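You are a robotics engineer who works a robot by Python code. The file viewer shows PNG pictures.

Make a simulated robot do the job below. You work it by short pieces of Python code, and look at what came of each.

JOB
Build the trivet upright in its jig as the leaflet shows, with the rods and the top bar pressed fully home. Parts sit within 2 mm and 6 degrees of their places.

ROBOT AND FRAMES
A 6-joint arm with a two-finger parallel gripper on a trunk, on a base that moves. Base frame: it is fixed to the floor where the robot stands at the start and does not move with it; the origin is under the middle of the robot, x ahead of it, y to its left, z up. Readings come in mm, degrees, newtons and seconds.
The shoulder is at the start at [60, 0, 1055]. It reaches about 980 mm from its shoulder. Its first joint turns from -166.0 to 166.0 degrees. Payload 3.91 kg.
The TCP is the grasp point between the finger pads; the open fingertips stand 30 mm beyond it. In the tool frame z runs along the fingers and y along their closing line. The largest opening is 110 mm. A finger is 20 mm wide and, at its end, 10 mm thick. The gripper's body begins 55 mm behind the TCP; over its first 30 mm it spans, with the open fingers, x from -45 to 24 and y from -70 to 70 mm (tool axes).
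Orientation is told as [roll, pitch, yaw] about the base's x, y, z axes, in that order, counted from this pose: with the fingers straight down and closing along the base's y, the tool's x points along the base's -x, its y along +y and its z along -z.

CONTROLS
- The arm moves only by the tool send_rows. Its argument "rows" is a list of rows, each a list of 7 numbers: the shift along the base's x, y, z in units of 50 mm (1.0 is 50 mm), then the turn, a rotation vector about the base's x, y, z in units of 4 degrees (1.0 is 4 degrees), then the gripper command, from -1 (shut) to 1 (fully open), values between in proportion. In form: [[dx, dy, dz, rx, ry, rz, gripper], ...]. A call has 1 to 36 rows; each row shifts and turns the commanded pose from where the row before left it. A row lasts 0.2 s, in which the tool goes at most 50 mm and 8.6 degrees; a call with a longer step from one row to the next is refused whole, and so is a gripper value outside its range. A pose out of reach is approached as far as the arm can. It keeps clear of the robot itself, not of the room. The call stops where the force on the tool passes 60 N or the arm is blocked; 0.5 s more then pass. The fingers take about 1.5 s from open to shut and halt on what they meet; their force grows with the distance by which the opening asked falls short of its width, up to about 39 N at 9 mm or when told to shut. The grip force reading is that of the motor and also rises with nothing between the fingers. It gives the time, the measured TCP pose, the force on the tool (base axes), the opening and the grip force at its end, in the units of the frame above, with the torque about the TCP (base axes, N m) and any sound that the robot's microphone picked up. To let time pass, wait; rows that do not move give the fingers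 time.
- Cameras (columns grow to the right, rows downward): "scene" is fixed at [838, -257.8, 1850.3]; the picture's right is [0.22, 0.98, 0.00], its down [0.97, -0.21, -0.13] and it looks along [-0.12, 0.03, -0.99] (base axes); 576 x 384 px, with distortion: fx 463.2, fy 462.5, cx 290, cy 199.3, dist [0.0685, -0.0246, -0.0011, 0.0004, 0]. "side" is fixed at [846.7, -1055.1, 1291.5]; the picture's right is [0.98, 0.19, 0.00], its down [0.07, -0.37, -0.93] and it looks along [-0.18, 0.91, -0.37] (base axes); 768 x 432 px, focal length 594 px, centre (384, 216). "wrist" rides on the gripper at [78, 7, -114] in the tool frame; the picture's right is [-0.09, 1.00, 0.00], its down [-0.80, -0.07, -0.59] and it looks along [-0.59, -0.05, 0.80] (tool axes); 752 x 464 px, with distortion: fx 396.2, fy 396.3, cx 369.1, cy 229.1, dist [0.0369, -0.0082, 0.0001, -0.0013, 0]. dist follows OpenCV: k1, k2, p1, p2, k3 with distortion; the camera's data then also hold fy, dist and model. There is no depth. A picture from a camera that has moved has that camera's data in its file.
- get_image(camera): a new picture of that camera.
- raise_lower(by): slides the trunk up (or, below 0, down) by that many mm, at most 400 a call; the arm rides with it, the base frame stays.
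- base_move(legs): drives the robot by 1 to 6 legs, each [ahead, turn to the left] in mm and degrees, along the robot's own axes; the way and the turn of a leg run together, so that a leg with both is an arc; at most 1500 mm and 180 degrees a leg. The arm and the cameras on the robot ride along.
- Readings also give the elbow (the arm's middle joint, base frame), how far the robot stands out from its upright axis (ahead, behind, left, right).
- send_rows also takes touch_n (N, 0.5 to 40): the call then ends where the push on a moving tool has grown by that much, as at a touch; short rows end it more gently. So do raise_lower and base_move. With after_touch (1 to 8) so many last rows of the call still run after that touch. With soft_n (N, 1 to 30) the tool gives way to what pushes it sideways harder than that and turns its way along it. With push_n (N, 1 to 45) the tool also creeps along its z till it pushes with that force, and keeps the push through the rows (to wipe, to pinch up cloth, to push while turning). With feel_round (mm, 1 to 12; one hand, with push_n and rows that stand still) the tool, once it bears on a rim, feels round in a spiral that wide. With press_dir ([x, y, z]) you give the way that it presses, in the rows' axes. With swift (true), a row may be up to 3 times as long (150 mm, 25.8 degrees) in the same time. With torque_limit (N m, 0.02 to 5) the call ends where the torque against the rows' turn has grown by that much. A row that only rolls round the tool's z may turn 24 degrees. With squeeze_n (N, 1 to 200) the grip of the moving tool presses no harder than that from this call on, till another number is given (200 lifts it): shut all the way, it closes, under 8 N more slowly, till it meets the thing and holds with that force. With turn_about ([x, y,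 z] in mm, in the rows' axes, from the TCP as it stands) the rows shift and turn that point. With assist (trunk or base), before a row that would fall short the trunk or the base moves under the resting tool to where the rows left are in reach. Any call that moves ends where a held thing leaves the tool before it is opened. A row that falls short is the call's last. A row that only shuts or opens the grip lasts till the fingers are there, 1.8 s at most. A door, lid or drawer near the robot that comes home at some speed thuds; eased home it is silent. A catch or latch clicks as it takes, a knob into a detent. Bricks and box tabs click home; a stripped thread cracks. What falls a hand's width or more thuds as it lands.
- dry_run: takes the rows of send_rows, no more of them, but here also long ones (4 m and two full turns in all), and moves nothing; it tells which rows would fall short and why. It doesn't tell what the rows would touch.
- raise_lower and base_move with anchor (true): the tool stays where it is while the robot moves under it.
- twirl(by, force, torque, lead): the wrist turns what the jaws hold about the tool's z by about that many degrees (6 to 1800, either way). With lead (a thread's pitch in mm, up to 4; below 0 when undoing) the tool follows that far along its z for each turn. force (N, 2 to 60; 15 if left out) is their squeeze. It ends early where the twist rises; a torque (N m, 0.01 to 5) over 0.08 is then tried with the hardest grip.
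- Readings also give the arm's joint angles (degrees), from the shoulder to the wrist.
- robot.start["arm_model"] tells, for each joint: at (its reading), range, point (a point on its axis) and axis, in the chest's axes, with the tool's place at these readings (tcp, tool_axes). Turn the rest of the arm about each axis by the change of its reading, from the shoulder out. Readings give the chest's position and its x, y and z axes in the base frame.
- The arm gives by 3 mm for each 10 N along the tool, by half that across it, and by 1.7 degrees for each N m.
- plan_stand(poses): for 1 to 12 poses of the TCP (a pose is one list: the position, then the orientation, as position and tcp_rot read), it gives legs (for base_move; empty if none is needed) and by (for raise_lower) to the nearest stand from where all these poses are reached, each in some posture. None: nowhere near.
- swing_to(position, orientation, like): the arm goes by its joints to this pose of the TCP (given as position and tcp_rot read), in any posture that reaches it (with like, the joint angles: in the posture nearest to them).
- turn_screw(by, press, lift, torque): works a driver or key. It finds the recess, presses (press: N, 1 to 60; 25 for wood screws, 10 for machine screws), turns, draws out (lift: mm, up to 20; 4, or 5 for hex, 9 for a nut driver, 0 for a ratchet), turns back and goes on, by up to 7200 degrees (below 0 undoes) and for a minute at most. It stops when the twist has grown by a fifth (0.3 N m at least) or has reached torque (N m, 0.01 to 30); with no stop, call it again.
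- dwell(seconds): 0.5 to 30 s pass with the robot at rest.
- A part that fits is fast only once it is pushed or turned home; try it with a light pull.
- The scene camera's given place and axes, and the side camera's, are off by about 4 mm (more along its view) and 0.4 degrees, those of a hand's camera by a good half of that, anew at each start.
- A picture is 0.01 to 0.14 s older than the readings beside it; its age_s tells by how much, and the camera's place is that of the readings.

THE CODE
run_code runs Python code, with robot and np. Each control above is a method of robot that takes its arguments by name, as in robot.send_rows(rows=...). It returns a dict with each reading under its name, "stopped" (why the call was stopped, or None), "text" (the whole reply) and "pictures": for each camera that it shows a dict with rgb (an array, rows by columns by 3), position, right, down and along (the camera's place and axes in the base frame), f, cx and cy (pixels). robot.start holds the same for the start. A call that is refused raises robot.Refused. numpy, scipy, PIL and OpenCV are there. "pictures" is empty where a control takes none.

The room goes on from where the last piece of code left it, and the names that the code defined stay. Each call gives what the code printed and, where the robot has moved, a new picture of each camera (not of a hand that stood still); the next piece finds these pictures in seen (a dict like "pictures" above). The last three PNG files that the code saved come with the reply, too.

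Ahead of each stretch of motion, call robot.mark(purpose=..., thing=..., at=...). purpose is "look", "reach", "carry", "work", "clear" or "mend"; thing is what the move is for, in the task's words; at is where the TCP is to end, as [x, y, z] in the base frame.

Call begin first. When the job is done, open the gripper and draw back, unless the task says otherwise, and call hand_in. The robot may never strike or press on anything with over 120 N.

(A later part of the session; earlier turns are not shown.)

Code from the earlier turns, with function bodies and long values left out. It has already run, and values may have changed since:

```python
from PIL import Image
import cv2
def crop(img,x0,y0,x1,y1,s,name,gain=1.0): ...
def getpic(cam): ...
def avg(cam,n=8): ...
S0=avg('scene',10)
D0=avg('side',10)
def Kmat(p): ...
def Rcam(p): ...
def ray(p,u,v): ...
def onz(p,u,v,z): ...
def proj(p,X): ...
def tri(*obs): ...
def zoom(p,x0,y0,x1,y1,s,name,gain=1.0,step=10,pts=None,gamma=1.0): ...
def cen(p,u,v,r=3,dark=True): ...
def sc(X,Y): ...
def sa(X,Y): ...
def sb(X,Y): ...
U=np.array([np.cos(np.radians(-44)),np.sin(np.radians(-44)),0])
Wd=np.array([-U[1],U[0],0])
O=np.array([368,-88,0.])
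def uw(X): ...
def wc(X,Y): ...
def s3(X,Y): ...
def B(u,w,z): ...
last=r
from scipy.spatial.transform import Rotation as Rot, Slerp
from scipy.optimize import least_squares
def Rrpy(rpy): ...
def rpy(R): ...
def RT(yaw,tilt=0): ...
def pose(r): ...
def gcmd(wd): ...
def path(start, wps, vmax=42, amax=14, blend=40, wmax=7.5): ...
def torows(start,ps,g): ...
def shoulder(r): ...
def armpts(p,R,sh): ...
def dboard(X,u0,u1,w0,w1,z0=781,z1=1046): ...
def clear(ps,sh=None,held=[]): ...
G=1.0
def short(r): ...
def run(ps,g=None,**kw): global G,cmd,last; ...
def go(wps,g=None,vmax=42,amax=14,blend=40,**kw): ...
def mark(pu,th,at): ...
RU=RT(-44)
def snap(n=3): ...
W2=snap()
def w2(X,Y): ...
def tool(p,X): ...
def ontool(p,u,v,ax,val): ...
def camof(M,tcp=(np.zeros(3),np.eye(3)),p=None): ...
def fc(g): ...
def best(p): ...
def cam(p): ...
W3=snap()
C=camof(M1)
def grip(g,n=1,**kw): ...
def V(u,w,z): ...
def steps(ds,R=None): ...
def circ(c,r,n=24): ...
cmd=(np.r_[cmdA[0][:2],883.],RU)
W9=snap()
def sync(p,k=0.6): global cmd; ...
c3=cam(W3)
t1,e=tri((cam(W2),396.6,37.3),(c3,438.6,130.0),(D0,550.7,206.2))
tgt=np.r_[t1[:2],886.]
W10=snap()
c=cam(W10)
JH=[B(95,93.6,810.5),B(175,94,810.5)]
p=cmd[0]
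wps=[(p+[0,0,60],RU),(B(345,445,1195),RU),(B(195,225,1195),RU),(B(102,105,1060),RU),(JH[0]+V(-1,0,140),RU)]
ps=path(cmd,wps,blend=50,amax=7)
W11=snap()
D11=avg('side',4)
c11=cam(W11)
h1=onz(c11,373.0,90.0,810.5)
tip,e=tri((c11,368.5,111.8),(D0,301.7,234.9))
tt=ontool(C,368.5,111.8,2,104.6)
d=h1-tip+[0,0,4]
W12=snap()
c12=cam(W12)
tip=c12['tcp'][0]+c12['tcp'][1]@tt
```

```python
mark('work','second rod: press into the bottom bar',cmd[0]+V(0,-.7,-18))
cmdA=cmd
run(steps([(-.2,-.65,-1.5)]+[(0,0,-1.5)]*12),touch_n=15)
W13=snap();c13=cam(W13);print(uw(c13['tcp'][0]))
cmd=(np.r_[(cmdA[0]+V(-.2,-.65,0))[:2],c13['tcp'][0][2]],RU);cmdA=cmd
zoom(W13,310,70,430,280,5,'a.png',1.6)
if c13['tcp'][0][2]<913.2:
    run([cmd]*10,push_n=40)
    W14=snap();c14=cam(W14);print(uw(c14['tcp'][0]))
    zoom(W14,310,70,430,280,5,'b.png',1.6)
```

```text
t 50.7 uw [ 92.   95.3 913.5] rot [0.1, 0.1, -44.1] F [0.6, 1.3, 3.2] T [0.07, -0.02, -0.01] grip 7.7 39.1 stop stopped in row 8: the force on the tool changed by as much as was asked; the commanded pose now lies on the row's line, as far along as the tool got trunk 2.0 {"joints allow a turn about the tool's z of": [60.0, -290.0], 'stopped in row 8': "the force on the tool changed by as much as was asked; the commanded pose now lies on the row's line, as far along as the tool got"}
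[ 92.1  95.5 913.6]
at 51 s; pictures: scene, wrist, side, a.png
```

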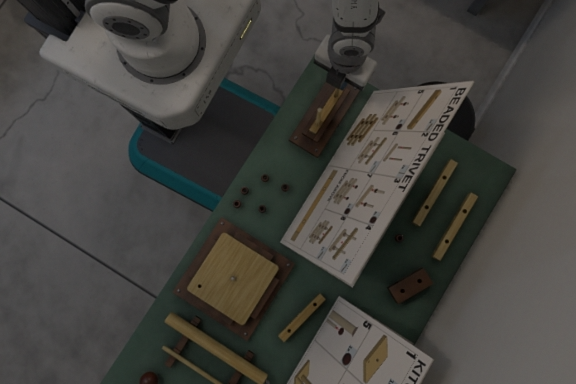

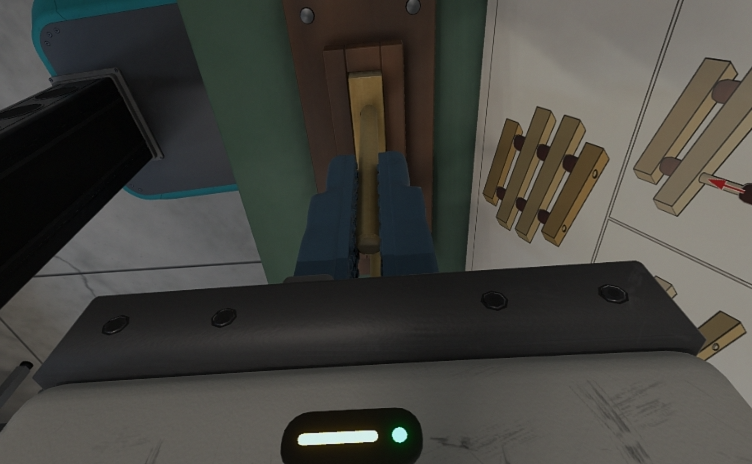

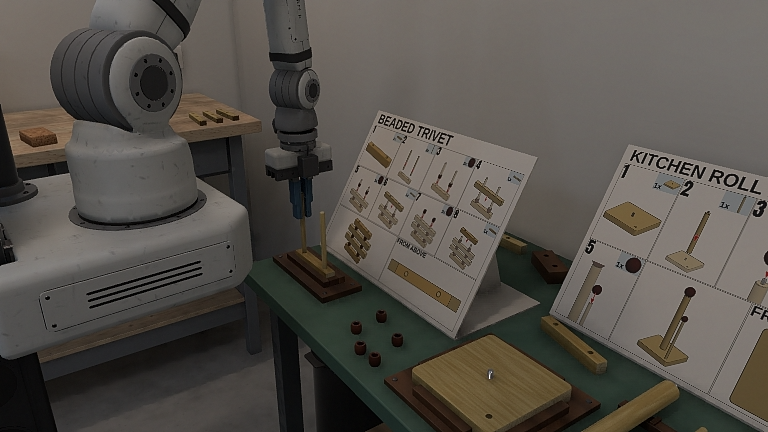

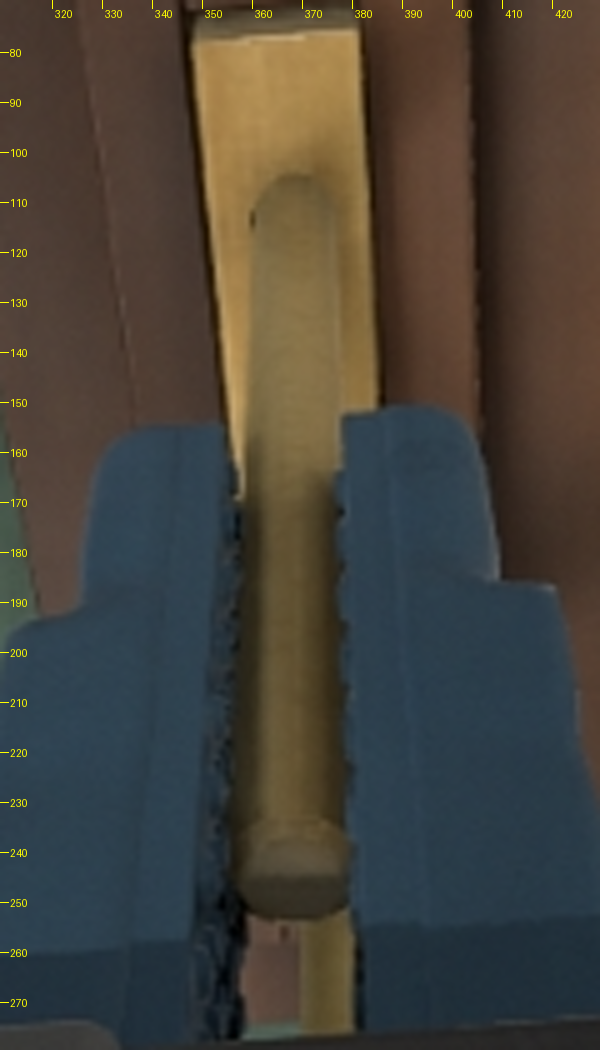

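```python
W13=snap(8)
zoom(W13,345,90,395,135,16,'a.png',1.6,step=5,pts=proj(C,circ(tt-[0,0,1],4.2)))
# bar end corners against the earlier picture
zoom(W13,335,55,395,90,12,'b.png',1.6,step=5)
zoom(W11,345,40,405,100,12,'c.png',1.6,step=5)
```

```text
at 51 s; pictures: a.png, b.png, c.png
```

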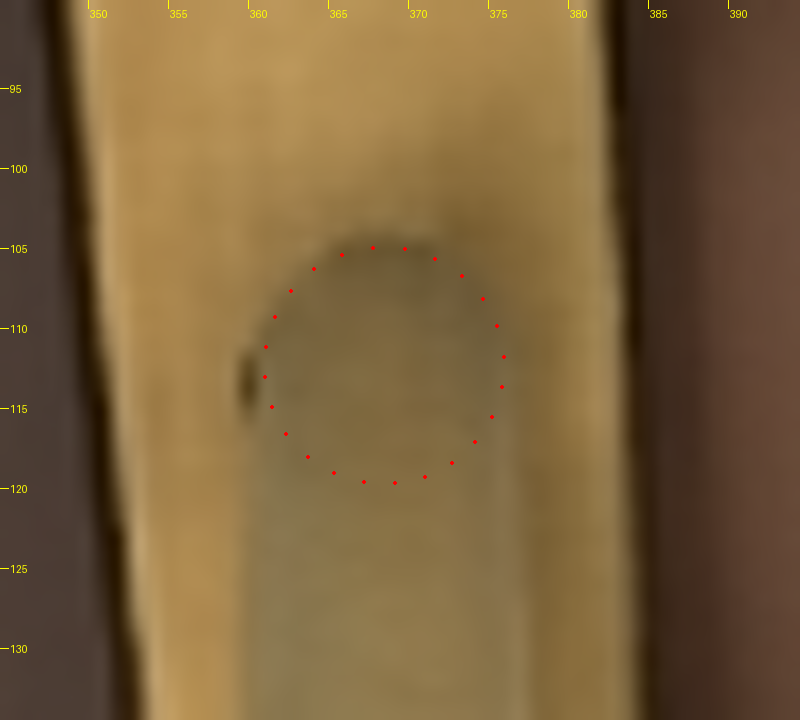

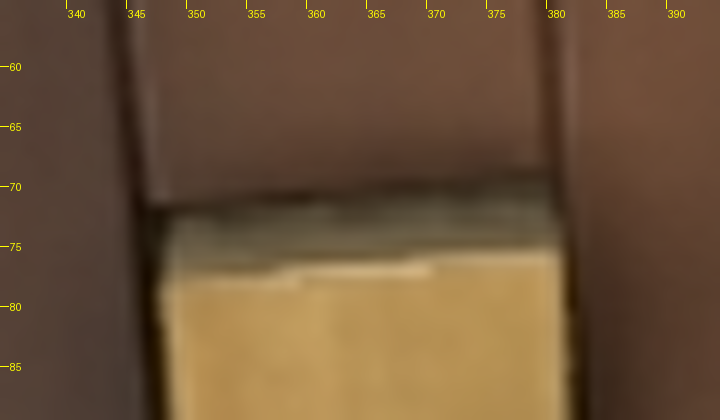

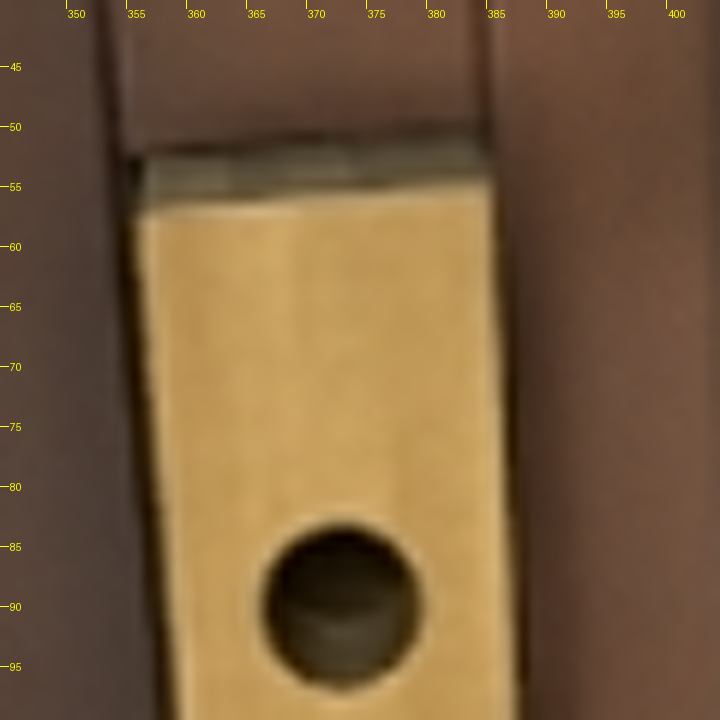

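```python
e11=(onz(c11,355.6,57.3,810.5)+onz(c11,385.5,54.7,810.5))/2
e13=(onz(c13,347.6,78.3,810.5)+onz(c13,381.3,75.3,810.5))/2
hh=e13+h1-e11;print(uw(O+h1-e11),proj(c13,hh))
rod=onz(c13,368.5,112.1,810.5);print(uw(O+hh-rod).round(2).tolist())
```

```text
[20.  -0.2  0. ] [367.5 114. ]
[1.0, -0.63, 0.0]
at 51 s; pictures: none, as the robot has not moved
```

```python
cmdA=cmd
run(steps([(.9,-.6,1),(0,0,0)]+[(0,0,-1.5)]*12),touch_n=15)
W13=snap();c13=cam(W13);print(uw(c13['tcp'][0]))
cmd=(np.r_[(cmdA[0]+V(.9,-.6,0))[:2],c13['tcp'][0][2]],RU);cmdA=cmd
zoom(W13,335,60,405,135,10,'a.png',1.6,step=5)
```

```text
t 52.7 uw [ 93.7  95.  913.4] rot [0.0, -0.2, -43.9] F [0.0, 0.2, 0.0] T [-0.01, 0.03, 0.02] grip 7.7 39.2 stop stopped in row 7: the force on the tool changed by as much as was asked; the commanded pose now lies on the row's line, as far along as the tool got trunk 2.0 {"joints allow a turn about the tool's z of": [60.0, -290.0], 'stopped in row 7': "the force on the tool changed by as much as was asked; the commanded pose now lies on the row's line, as far along as the tool got"}
[ 93.6  95.4 913.8]
at 53 s; pictures: scene, wrist, side, a.png
```

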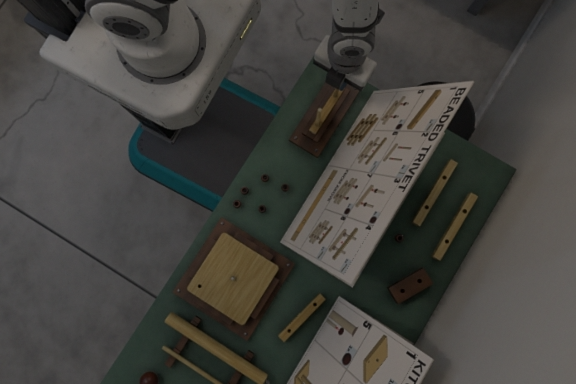

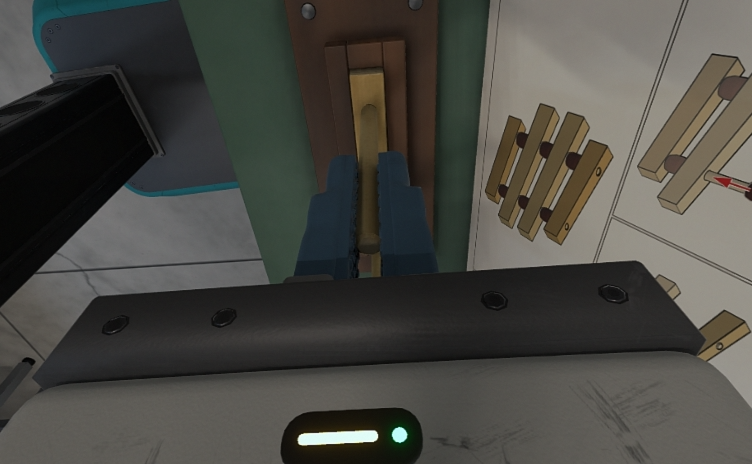

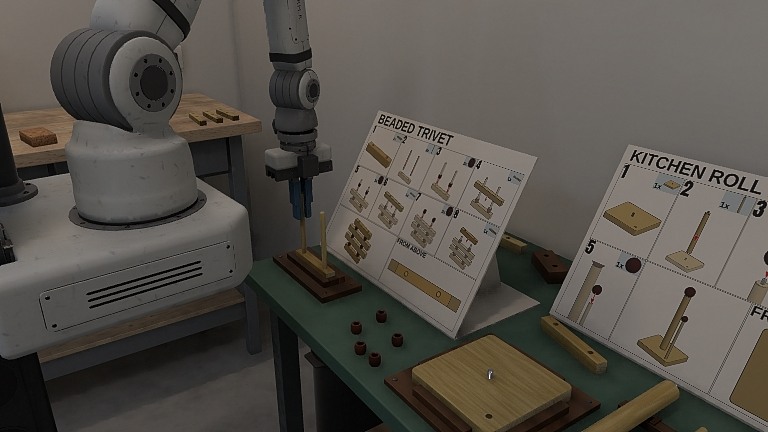

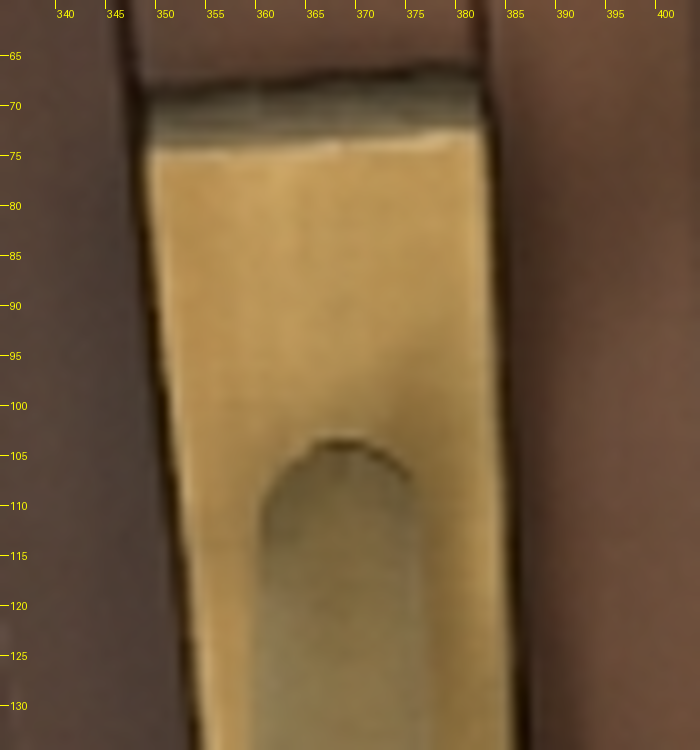

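```python
run([cmd]*4,push_n=38,feel_round=1.5)
W14=snap();c14=cam(W14);print(uw(c14['tcp'][0]))
zoom(W14,310,60,430,280,5,'b.png',1.6)
```

```text
t 69.4 uw [ 93.   95.  910.7] rot [0.2, 0.0, -44.7] F [-1.1, -0.4, 9.8] T [-0.05, -0.02, 0.01] grip 7.9 38.5 stop None trunk 2.0 {'mean force': [-0.24, -0.41, 7.9], "joints allow a turn about the tool's z of": [60.0, -290.0], 'the tool went since the first touch': [-0.3, -0.3, -1.6]}
[ 93.5  94.8 911.2]
at 69 s; pictures: scene, wrist, side, b.png
```

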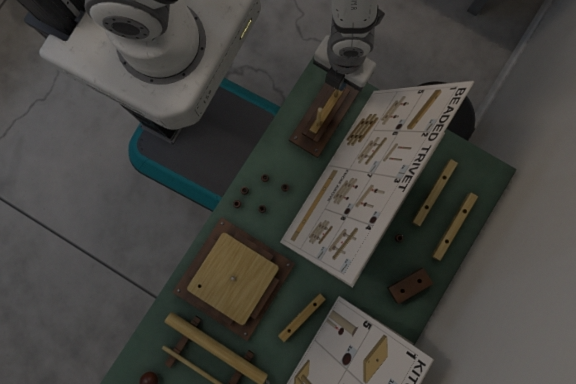

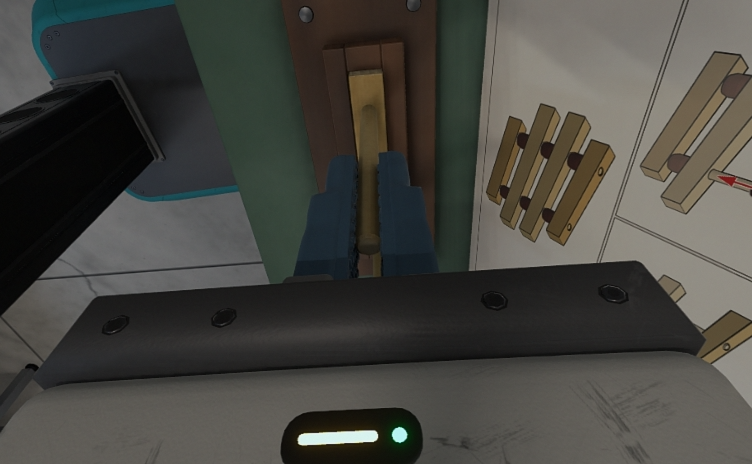

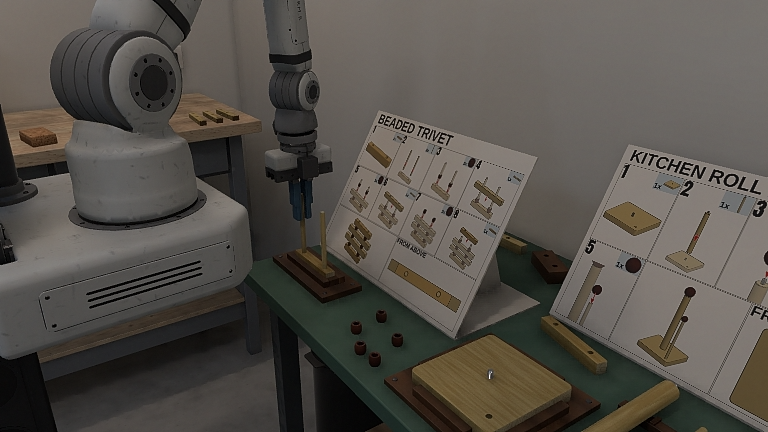

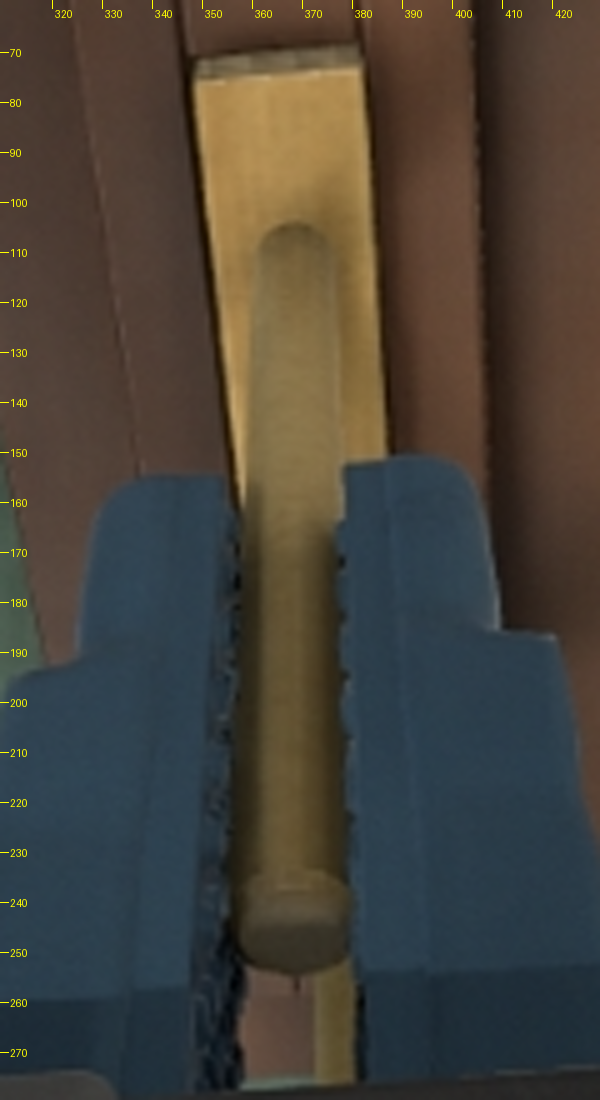

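```python
run([cmd]*10,push_n=40)
W15=snap();c15=cam(W15);print(uw(c15['tcp'][0]))
zoom(W15,310,60,430,280,5,'a.png',1.6)
D15=avg('side',4)
zoom(D15,285,185,345,275,12,'b.png',2,step=5)
```

```text
t 71.6 uw [ 93.2  93.2 899.4] rot [0.4, 0.3, -43.6] F [-1.6, -0.6, 40.1] T [-0.06, 0.18, 0.03] grip 7.9 38.8 stop None trunk 2.0 {'mean force': [-0.64, -0.71, 27.35], "joints allow a turn about the tool's z of": [80.0, -310.0]}
[ 92.9  94.1 899. ]
at 72 s; pictures: scene, wrist, side, a.png, b.png
```

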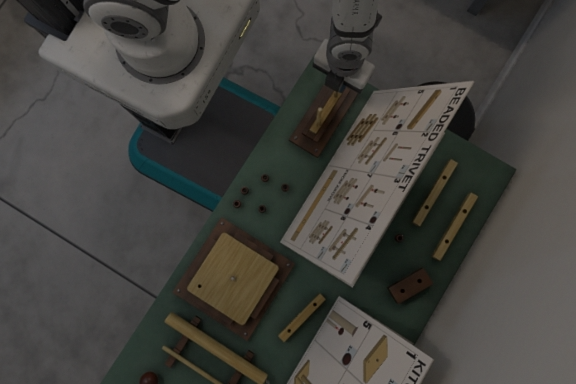

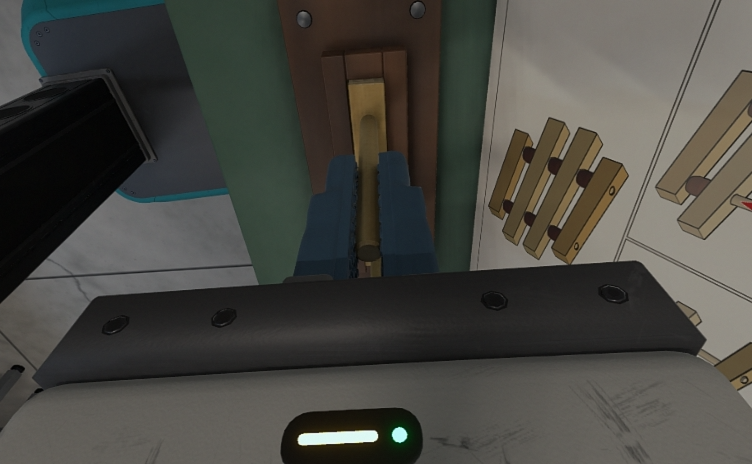

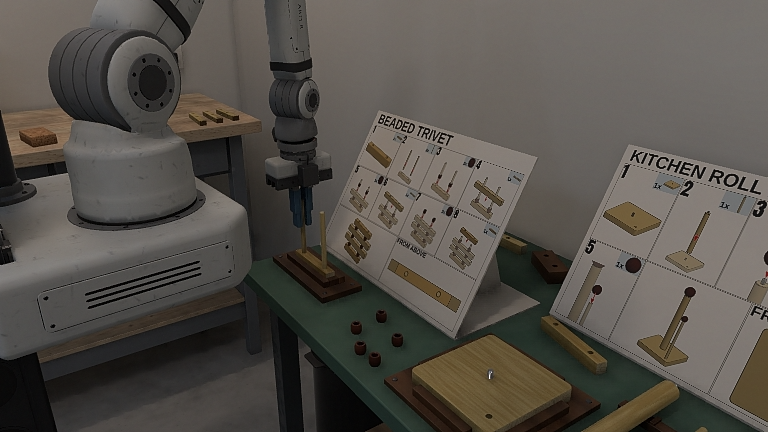

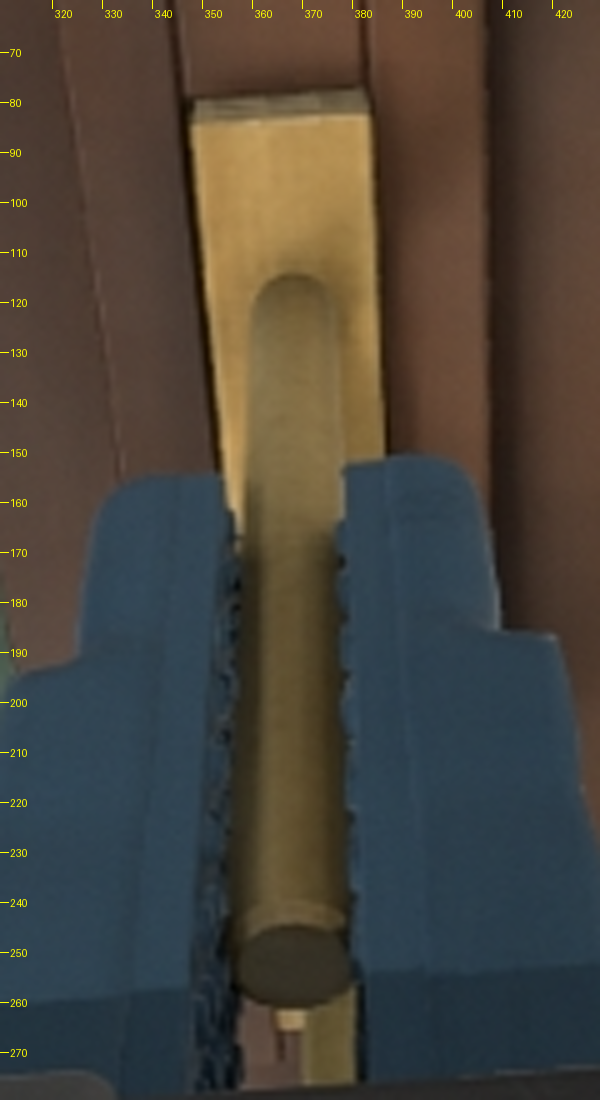

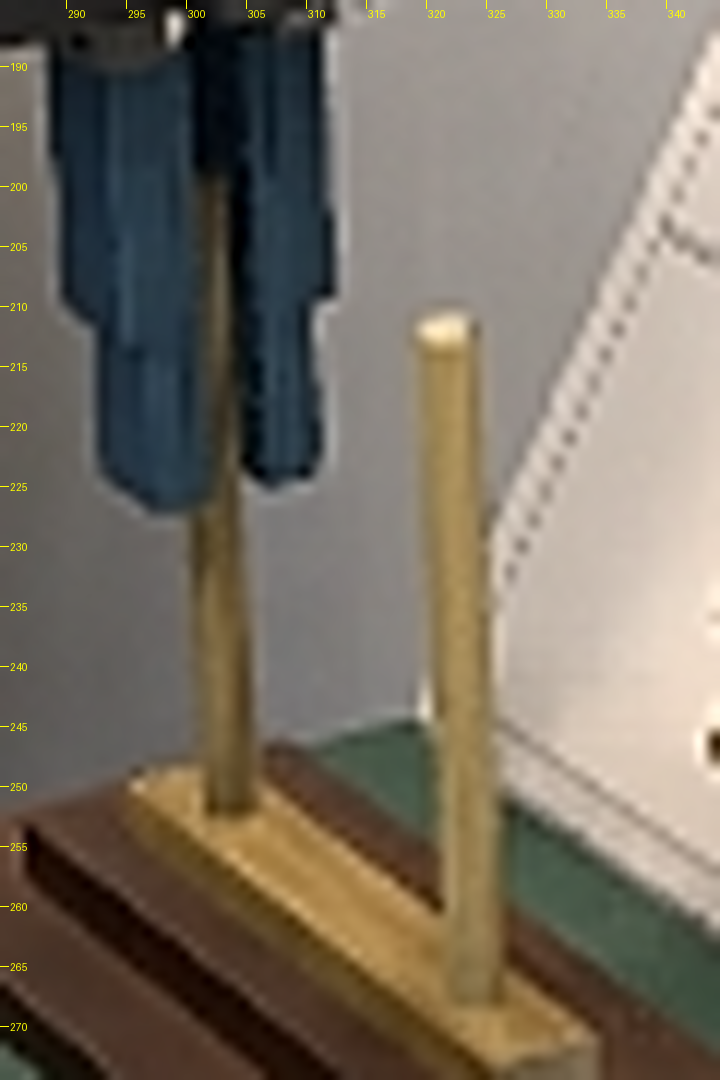

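```python
mark('clear','second rod',B(94,94,980))
cmd=(B(93.5,95,887),RU)
run(steps([(0,0,6),(0,0,6),(0,0,0),(0,0,0)]),[-1,-1,gcmd(32),gcmd(32)])
W16=snap();c16=cam(W16);print(uw(c16['tcp'][0]),rpy(c16['tcp'][1]).round(2).tolist())
def refit(p,Xs,uvs,sig=.4):
    def mk(x):
        q=dict(p);R=Rot.from_rotvec(x[3:],degrees=True).as_matrix()@Rcam(p);q['position']=p['position']+x[:3];q['right'],q['down'],q['along']=R.T;return q
    f=lambda x:np.r_[((proj(mk(x),Xs)-np.array(uvs))/sig).ravel(),x[:3]/5,x[3:]/.4]
    s=least_squares(f,np.zeros(6));print(s.x.round(2).tolist(),(f(s.x)[:-6]*sig).round(1));return mk(s.x)
Xs=[B(175.1,94.3,810.5),B(95,94.3,810.5),B(358.8,467.9,904),B(397.7,446.8,904.4),B(523.5,301,799.5),B(601.3,282.3,799.5)]
SC=refit(S0,Xs,[(316.69,124.18),(334.9,95.4),(432.8,282.5),(413.5,293.8),(314.43,304.03),(288.74,330.26)])
DC=refit(D0,Xs,[(324.76,267.62),(303.59,252.0),(550.7,206.2),(560,214.8),(555.67,323.66),(590.3,352.1)])
BE={}
for n,a,b in [('b1',sc(195,413),sa(674,651)),('b2',sc(255,441),sa(850,574)),('b3',sc(134,451),sa(703,792)),('b4',sc(186,506),sa(962,737)),('b5',sc(111,491),sa(803,872))]:
    X,e=tri((SC,*a),(DC,*b));BE[n]=X;print(n,uw(X),e)
BE['b6']=onz(SC,*sc(598,594),795);print(uw(BE['b6']))
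LH={n:onz(SC,*cen(S0,*a,2),799) for n,a in [('L1h1',sc(733,411)),('L1h2',sc(680,501)),('L2h1',sc(794,513)),('L2h2',sc(740,604))]}
print({n:uw(v) for n,v in LH.items()})
print('table',uw(tri((SC,*sc(349,38)),(DC,240,266))[0]),[uw(tri((DC,*sa(x,y)),(SC,*proj(SC,BE[n]-[0,0,17])))[0]) for n,x,y in[('b5',803,937),('b1',674,713)]])
print(uw(tri((cam(W2),264.5,133.1),(cam(W3),231,203),(cam(W10),218,248.5))[0]))
```

```text
t 72.9 uw [ 94.7  93.5 898.9] rot [-0.1, 0.0, -43.7] F [0.2, 0.3, 0.7] T [-0.03, -0.05, 0.0] grip 32.0 0.0 stop None trunk 2.0 {'mean force': [-0.01, 0.42, -0.25], "joints allow a turn about the tool's z of": [70.0, -290.0]}
  err [ 1.2 -1.5 -0.1] [-0.07, 0.07, 0.3]
[ 95.   93.7 899.2] [-0.08, -0.04, -43.63]
[4.15, -4.54, -5.47, -0.26, -0.14, 0.09] [ 0.   0.  -0.1 -0.2 -0.4  0.2 -0.1  0.1  0.3 -0.1  0.2  0.1]
[-2.77, 0.72, 1.13, -0.07, -0.04, -0.09] [-0.1  0.2 -0.   0.   0.1 -0.   0.3  0.1 -0.2 -0.1 -0.1 -0.1]
b1 [340.2  55.1 795.6] [0.4, 0.4]
b2 [334.8 105.9 795.1] [0.0, 0.0]
b3 [389.4  31.  795.2] [0.5, 0.5]
b4 [404.5  87.3 795.7] [0.5, 0.5]
b5 [424.6  32.5 794.9] [0.5, 0.5]
[299.  386.2 795. ]
{'L1h1': array([127.5, 403.2, 799. ]), 'L1h2': array([207.5, 403.1, 799. ]), 'L2h1': array([171.2, 479.3, 799. ]), 'L2h2': array([251. , 478.8, 799. ])}
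table [ 15.6  -3.1 776.4] [array([424.4,  32.4, 779. ]), array([340. ,  54.9, 779.5])]
[449.5 352.2 779.9]
at 73 s; pictures: scene, wrist, side
```

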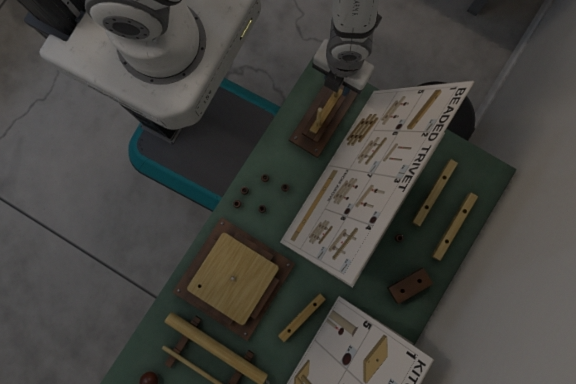

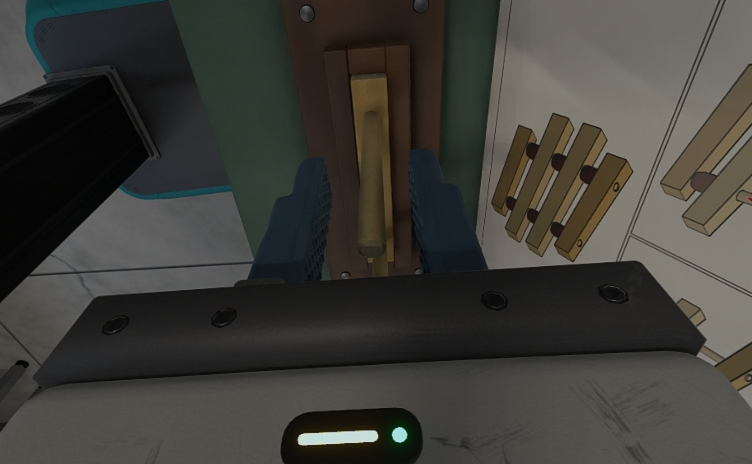

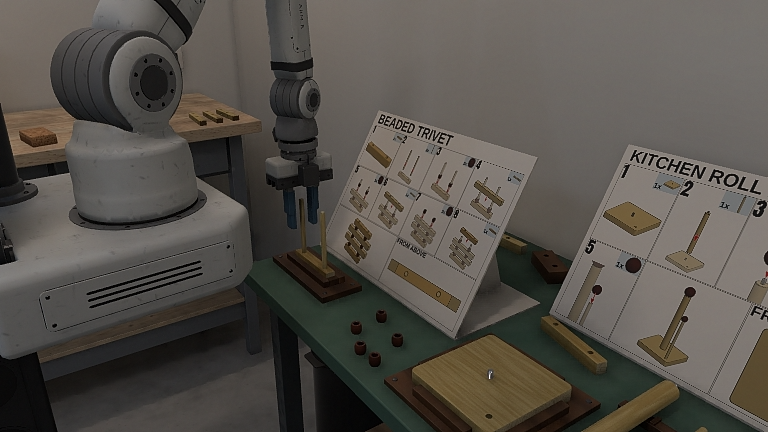

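```python
cmd=(cmd[0],RT(-43.65));sync(W16,.7)
RB=RT(46,24);PB=np.array([-2.5,0,25.5]);TZ=779.5
bc=np.r_[BE['b1'][:2],TZ+8]
tg=bc-RB@PB
print('lowest corner',(tg+RB@np.array([-10,0,30]))[2]-TZ)
mark('reach','first bead',tg)
wps=[(cmd[0]+[0,0,85],RU),(B(235,95,975),RT(20,17)),(tg+[0,0,85],RB),(tg+[0,0,35],RB)]
ps=path(cmd,wps,blend=30);clear(ps)
def rodclear(ps,held=[],top=919):
    m=(999,)
    for i,(p,R) in enumerate(ps):
        A,_=armpts(p,R,shoulder(last));A+=[('held',p+R@np.array(h,float),0) for h in held]
        for n,X,rad in A:
            for J in JH:
                d=np.hypot(np.linalg.norm((X-J)[:2]),max(X[2]-top,0))-rad-4
                if d<m[0]: m=(round(d),n,i)
    print('rods',m)
rodclear(ps[3:])
dr=robot.dry_run(rows=torows(cmd,ps,G))['text'];print(dr)
if dr.startswith('every'):
    run(ps,gcmd(32))
    W17=snap();c17=cam(W17);print(uw(c17['tcp'][0]),rpy(c17['tcp'][1]).round(2).tolist())
    zoom(W17,290,100,450,230,6,'a.png',2,pts=proj(c17,list(BE.values())))
```

```text
lowest corner 0.8385206175398707
reach 334 400 {}
rods (27, 'fing', 7)
every row is in reach
t 77.2 uw [338.7  63.5 844.9] rot [0.1, 24.1, 46.3] F [-0.3, -0.5, 0.1] T [0.0, 0.01, 0.0] grip 32.0 0.1 stop None trunk 2.0 {"joints allow a turn about the tool's z of": [170.0, -170.0]}
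  err [-1.4  0.3 -1.9] [-0.01, 0.14, 0.26]
[338.2  64.3 844.8] [0.13, 24.11, 46.26]
at 78 s; pictures: scene, wrist, side, a.png
```

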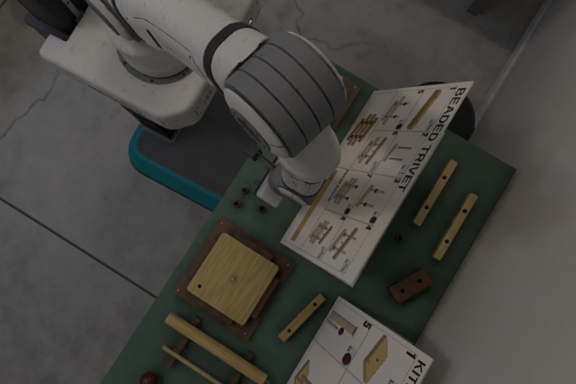

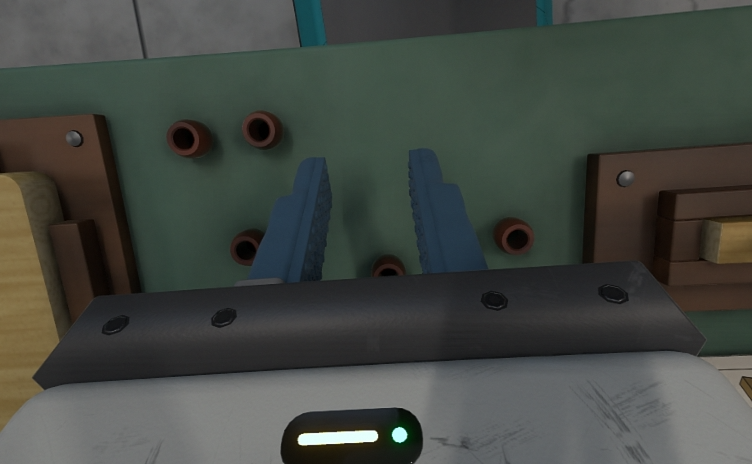

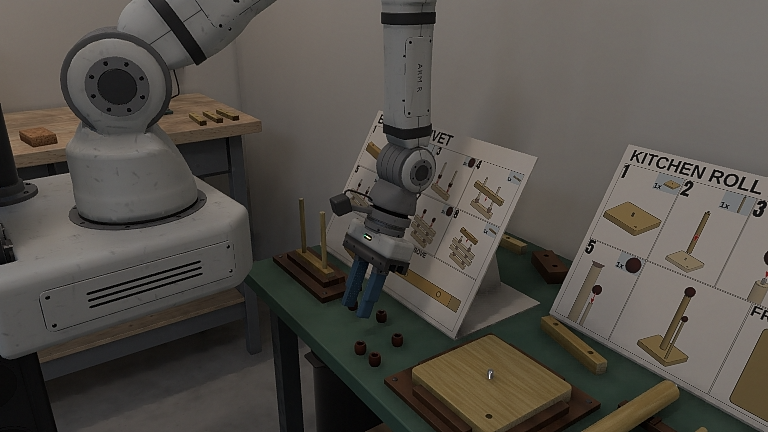

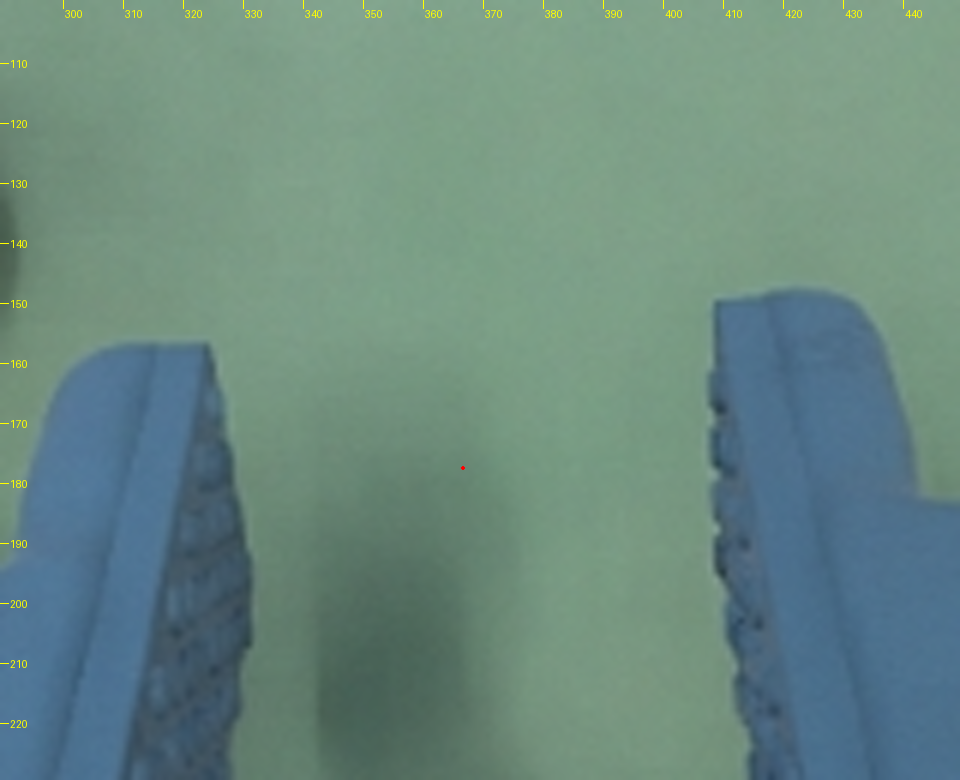

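```python
zoom(W17,480,200,620,280,8,'a.png',2)
zoom(W17,155,100,295,170,8,'b.png',2,pts=proj(c17,list(BE.values())))
D17=avg('side',4);S17=avg('scene',4)
dd=np.abs(D17['f32']-D0['f32']).max(2);Image.fromarray(np.clip(dd*5,0,255).astype(np.uint8)).save('c.png')
print(uw(onz(c17,517,239,795.5)),uw(onz(c17,585,240,780)),uw(onz(c17,598,240,791)))
print(last['text'])
```

```text
[271.3  89.5 795.5] [232.4  96.5 780. ] [231.8  93.8 791. ]
t: 77.2
position: [655.8, -277.6, 844.9]
tcp_rot: [0.1, 24.1, 46.3]
contact_force: [-0.3, -0.5, 0.1]
torque: [0.0, 0.01, 0.0]
grip_width: 32.0
grip_force: 0.1
joint angles: [17.6, 51.5, 0.0, 128.9, -14.2, 23.7, -0.1]
elbow: [685.0, -234.1, 1403.2]
joints allow a turn about the tool's z of: [170.0, -170.0]
trunk travel left (down, up): [-608.0, 2.0]
robot x, y, heading: [358.4, -457.4, 49.2]
stands out: [479.0, 260.0, 263.0, 263.0]
chest position: [359.9, -458.7, 1183.7]
chest axes: [[0.6509, 0.7591, 0.0], [-0.7591, 0.6509, 0.0], [-0.0001, 0.0, 1.0]]
at 78 s; pictures: a.png, b.png, c.png
```

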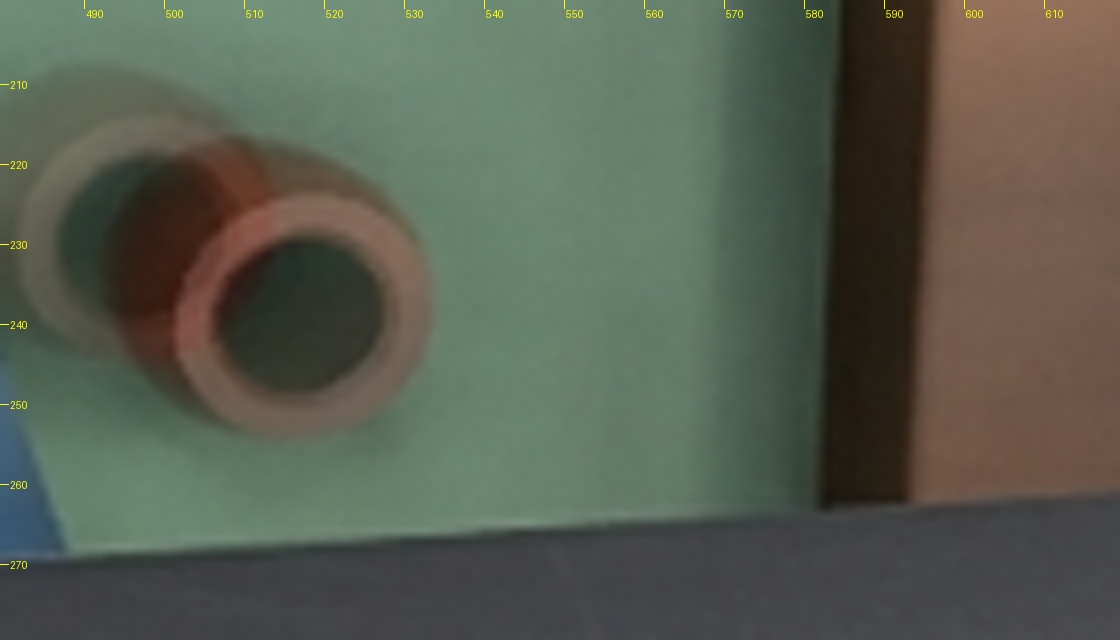

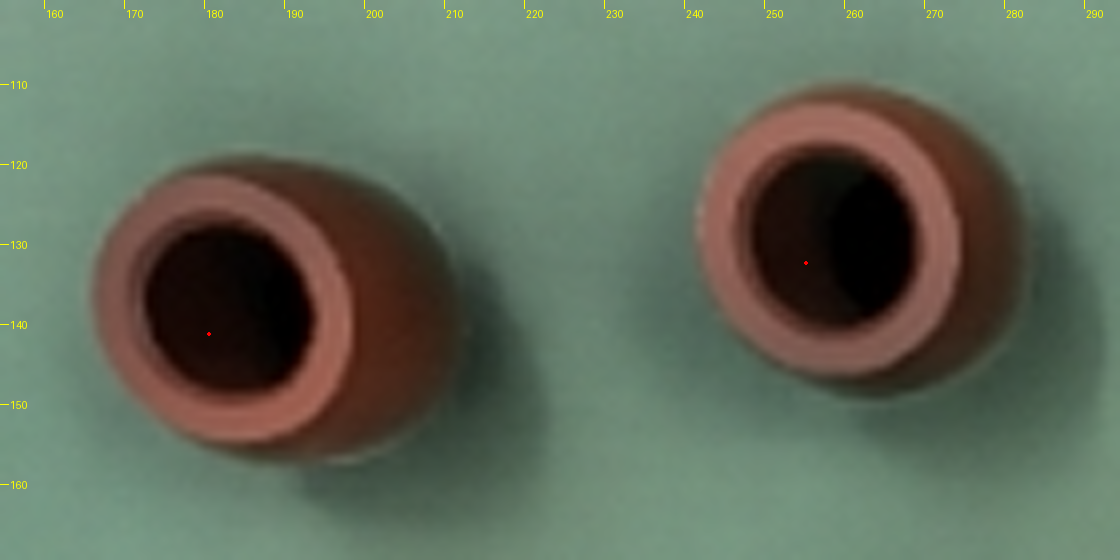

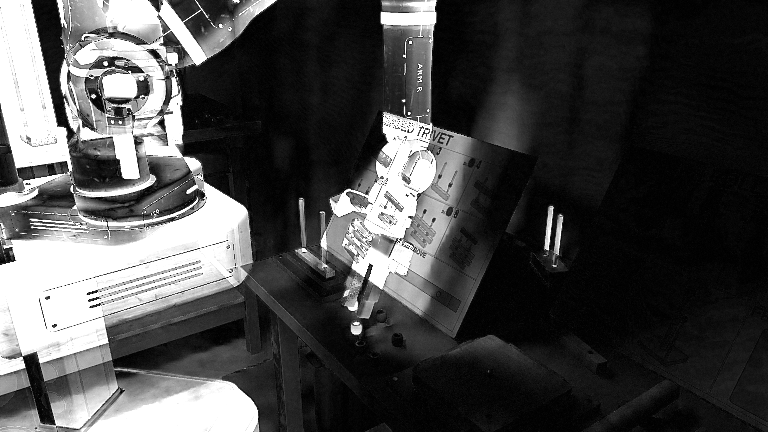

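```python
def hole(p,u,v,r=16,thr=None):
    img=p['f32'][...,0]
    x0,y0=int(round(u)),int(round(v));s=4
    c=cv2.resize(img[y0-r:y0+r+1,x0-r:x0+r+1],None,fx=s,fy=s,interpolation=cv2.INTER_LINEAR)
    thr=(np.percentile(c,5)+np.percentile(c,92))/2 if thr is None else thr
    n,lab=cv2.connectedComponents((c<thr).astype(np.uint8));l=lab[c.shape[0]//2,c.shape[1]//2]
    ys,xs=np.nonzero(lab==l)
    return (xs.mean()+.5)/s-.5+x0-r,(ys.mean()+.5)/s-.5+y0-r,np.sqrt(len(xs)/np.pi)/s
W17=snap();c17=cam(W17)
u_,v_,r_=hole(W17,517,239);X=onz(c17,u_,v_,795.5);print(u_,v_,r_,uw(X))
for n,a in [('b3',(258.5,129)),('b5',(183,138))]:
    u2,v2,r2=hole(W17,*a);print(n,u2,v2,r2,uw(onz(c17,u2,v2,795.5)));BE[n]=(BE[n]+onz(c17,u2,v2,795.5))/2
assert abs(u_-517)<2 and abs(v_-239)<2
sync(W17,.8)
bc=np.r_[X[:2],TZ+8];tg=bc-RB@PB
mark('reach','first bead',tg)
go([(tg+[0,0,30],RB),(tg+[0,0,6],RB)],gcmd(30),vmax=25,amax=10,blend=14)
W18=snap();c18=cam(W18);print(uw(c18['tcp'][0]),uw(tg))
u_,v_,r_=hole(W18,*proj(c18,X),r=19);X2=onz(c18,u_,v_,795.5);print(u_,v_,r_,uw(X2),tool(c18,X2-[0,0,8]),uw(tri((c18,u_,v_),(c17,*hole(W17,517,239)[:2]))[0]))
zoom(W18,290,120,450,230,6,'a.png',2,pts=proj(c18,X))
```

```text
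517.0815098468271 239.11843544857769 10.445128696645831 [271.2  89.5 795.5]
b3 258.63472762645915 129.57449740596627 11.077385121221132 [387.7  29.9 795.5]
b5 182.9137158881634 137.94117277749874 10.900874248700713 [422.9  31.1 795.5]
t 79.3 uw [270.5  98.5 818.4] rot [0.1, 24.1, 46.3] F [-0.4, -0.3, -0.3] T [-0.01, 0.0, -0.03] grip 29.0 0.1 stop None trunk 2.0 {"joints allow a turn about the tool's z of": [170.0, -170.0]}
  err [-0.8  0.9  0.6] [-0.01, 0.14, 0.26]
[270.6  99.1 817.4] [271.2  97.6 811.8]
364.747700231354 178.48675223091328 19.004272009505744 [272.1  88.  795.5] [-2.  -1.5 31.8] [272.1  88.2 798.8]
at 79 s; pictures: scene, wrist, side, a.png
```

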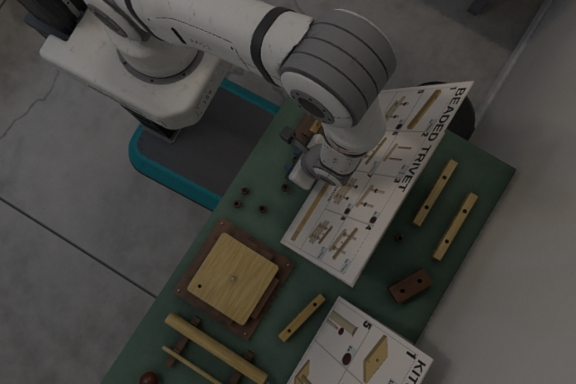

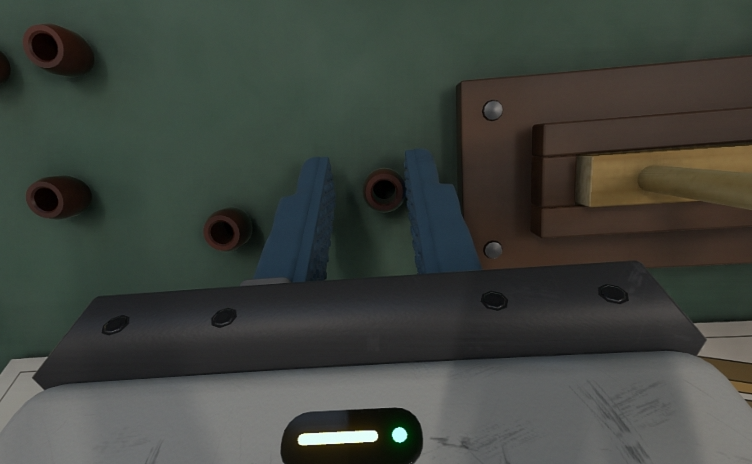

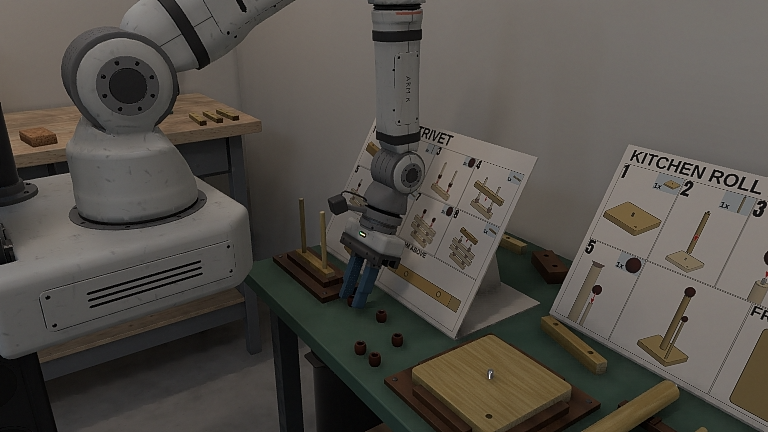

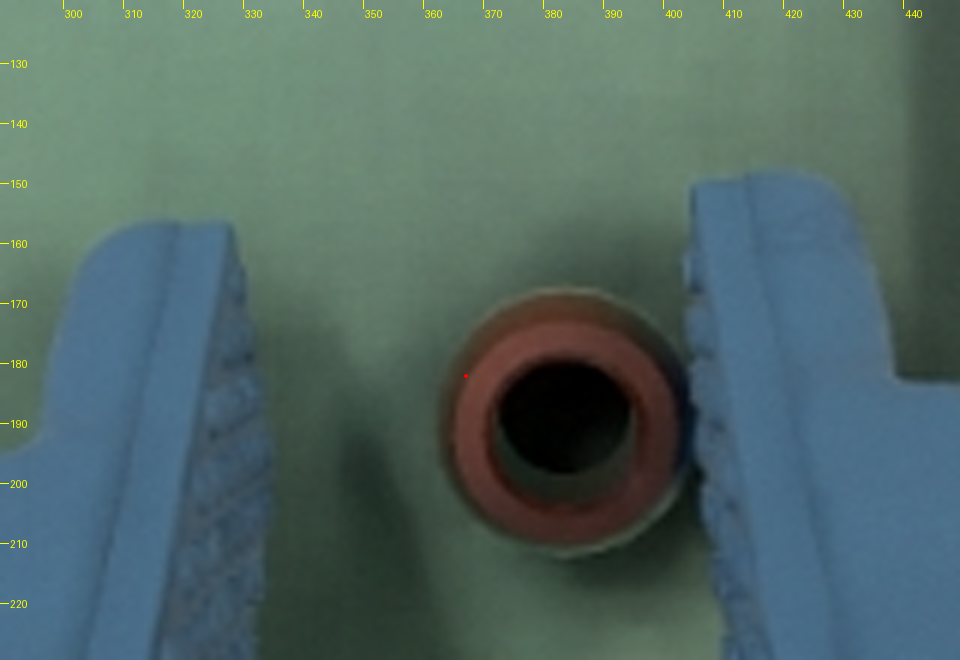

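```python
def ring(p,u,v,r0,search=6):
    # centre of the bead's top annulus: best radial contrast
    img=cv2.GaussianBlur(p['f32'][...,0]-0.5*p['f32'][...,1],(0,0),.6);a=np.linspace(0,2*np.pi,48,endpoint=False)
    def sc_(u,v):
        X=onz(p,u,v,r0);out=[]
        for r in (4.6,6.3):
            q=proj(p,circ(X,r,48)).astype(np.float32);out.append(cv2.remap(img,q[None,:,0],q[None,:,1],cv2.INTER_LINEAR).mean())
        q=proj(p,circ(X,7.6,48)).astype(np.float32)
        return out[1]-out[0]*.6-.4*cv2.remap(img,q[None,:,0],q[None,:,1],cv2.INTER_LINEAR).mean()
    for st,n in ((1.5,int(search/1.5)),(.3,4)):
        s,u,v=max((sc_(u+i*st,v+j*st),u+i*st,v+j*st) for i in range(-n,n+1) for j in range(-n,n+1))
    return u,v,float(s)
u_,v_,s_=ring(c18,383.7,191.5,795.5);X=onz(c18,u_,v_,795.5);print(u_,v_,s_,uw(X))
tg=np.r_[X[:2],TZ+8]-RB@PB;d=tg-c18['tcp'][0];print(uw(O+d))
mark('reach','first bead',tg)
du,dw=d@U,d@Wd
cmdA=cmd
run(steps([(du/2,dw/2,-1),(du/2,dw/2,-2)]+[(0,0,-1)]*7),touch_n=2.5)
W19=snap();c19=cam(W19);print(uw(c19['tcp'][0]),'corner z',(c19['tcp'][0]+c19['tcp'][1]@np.array([-10,0,30]))[2])
cmd=(np.r_[(cmdA[0]+V(du,dw,0))[:2],c19['tcp'][0][2]],RB)
u_,v_,s_=ring(c19,*proj(c19,X),795.5,12);X2=onz(c19,u_,v_,795.5);print(u_,v_,s_,uw(X2),tool(c19,X2-[0,0,8]))
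zoom(W19,290,120,450,230,6,'a.png',2,pts=proj(c19,circ(X2,5.3)))
```

```text
383.7 191.8 14.621803283691406 [264.9  93.8 795.5]
[-5.7  2.8 -5.6]
t 81.3 uw [265.7 100.5 812.2] rot [0.1, 24.0, 46.1] F [0.1, -0.1, 1.4] T [-0.02, -0.01, -0.01] grip 29.0 0.1 stop stopped in row 7: the force on the tool changed by as much as was asked; the commanded pose now lies on the row's line, as far along as the tool got trunk 2.0 {"joints allow a turn about the tool's z of": [170.0, -170.0], 'stopped in row 7': "the force on the tool changed by as much as was asked; the commanded pose now lies on the row's line, as far along as the tool got"}
[265.6 100.7 811.8] corner z 780.3356671601717
369.67423820983527 188.63896431037966 16.029708862304688 [265.2  93.1 795.5] [-3.   0.4 25.3]
at 81 s; pictures: scene, wrist, side, a.png
```

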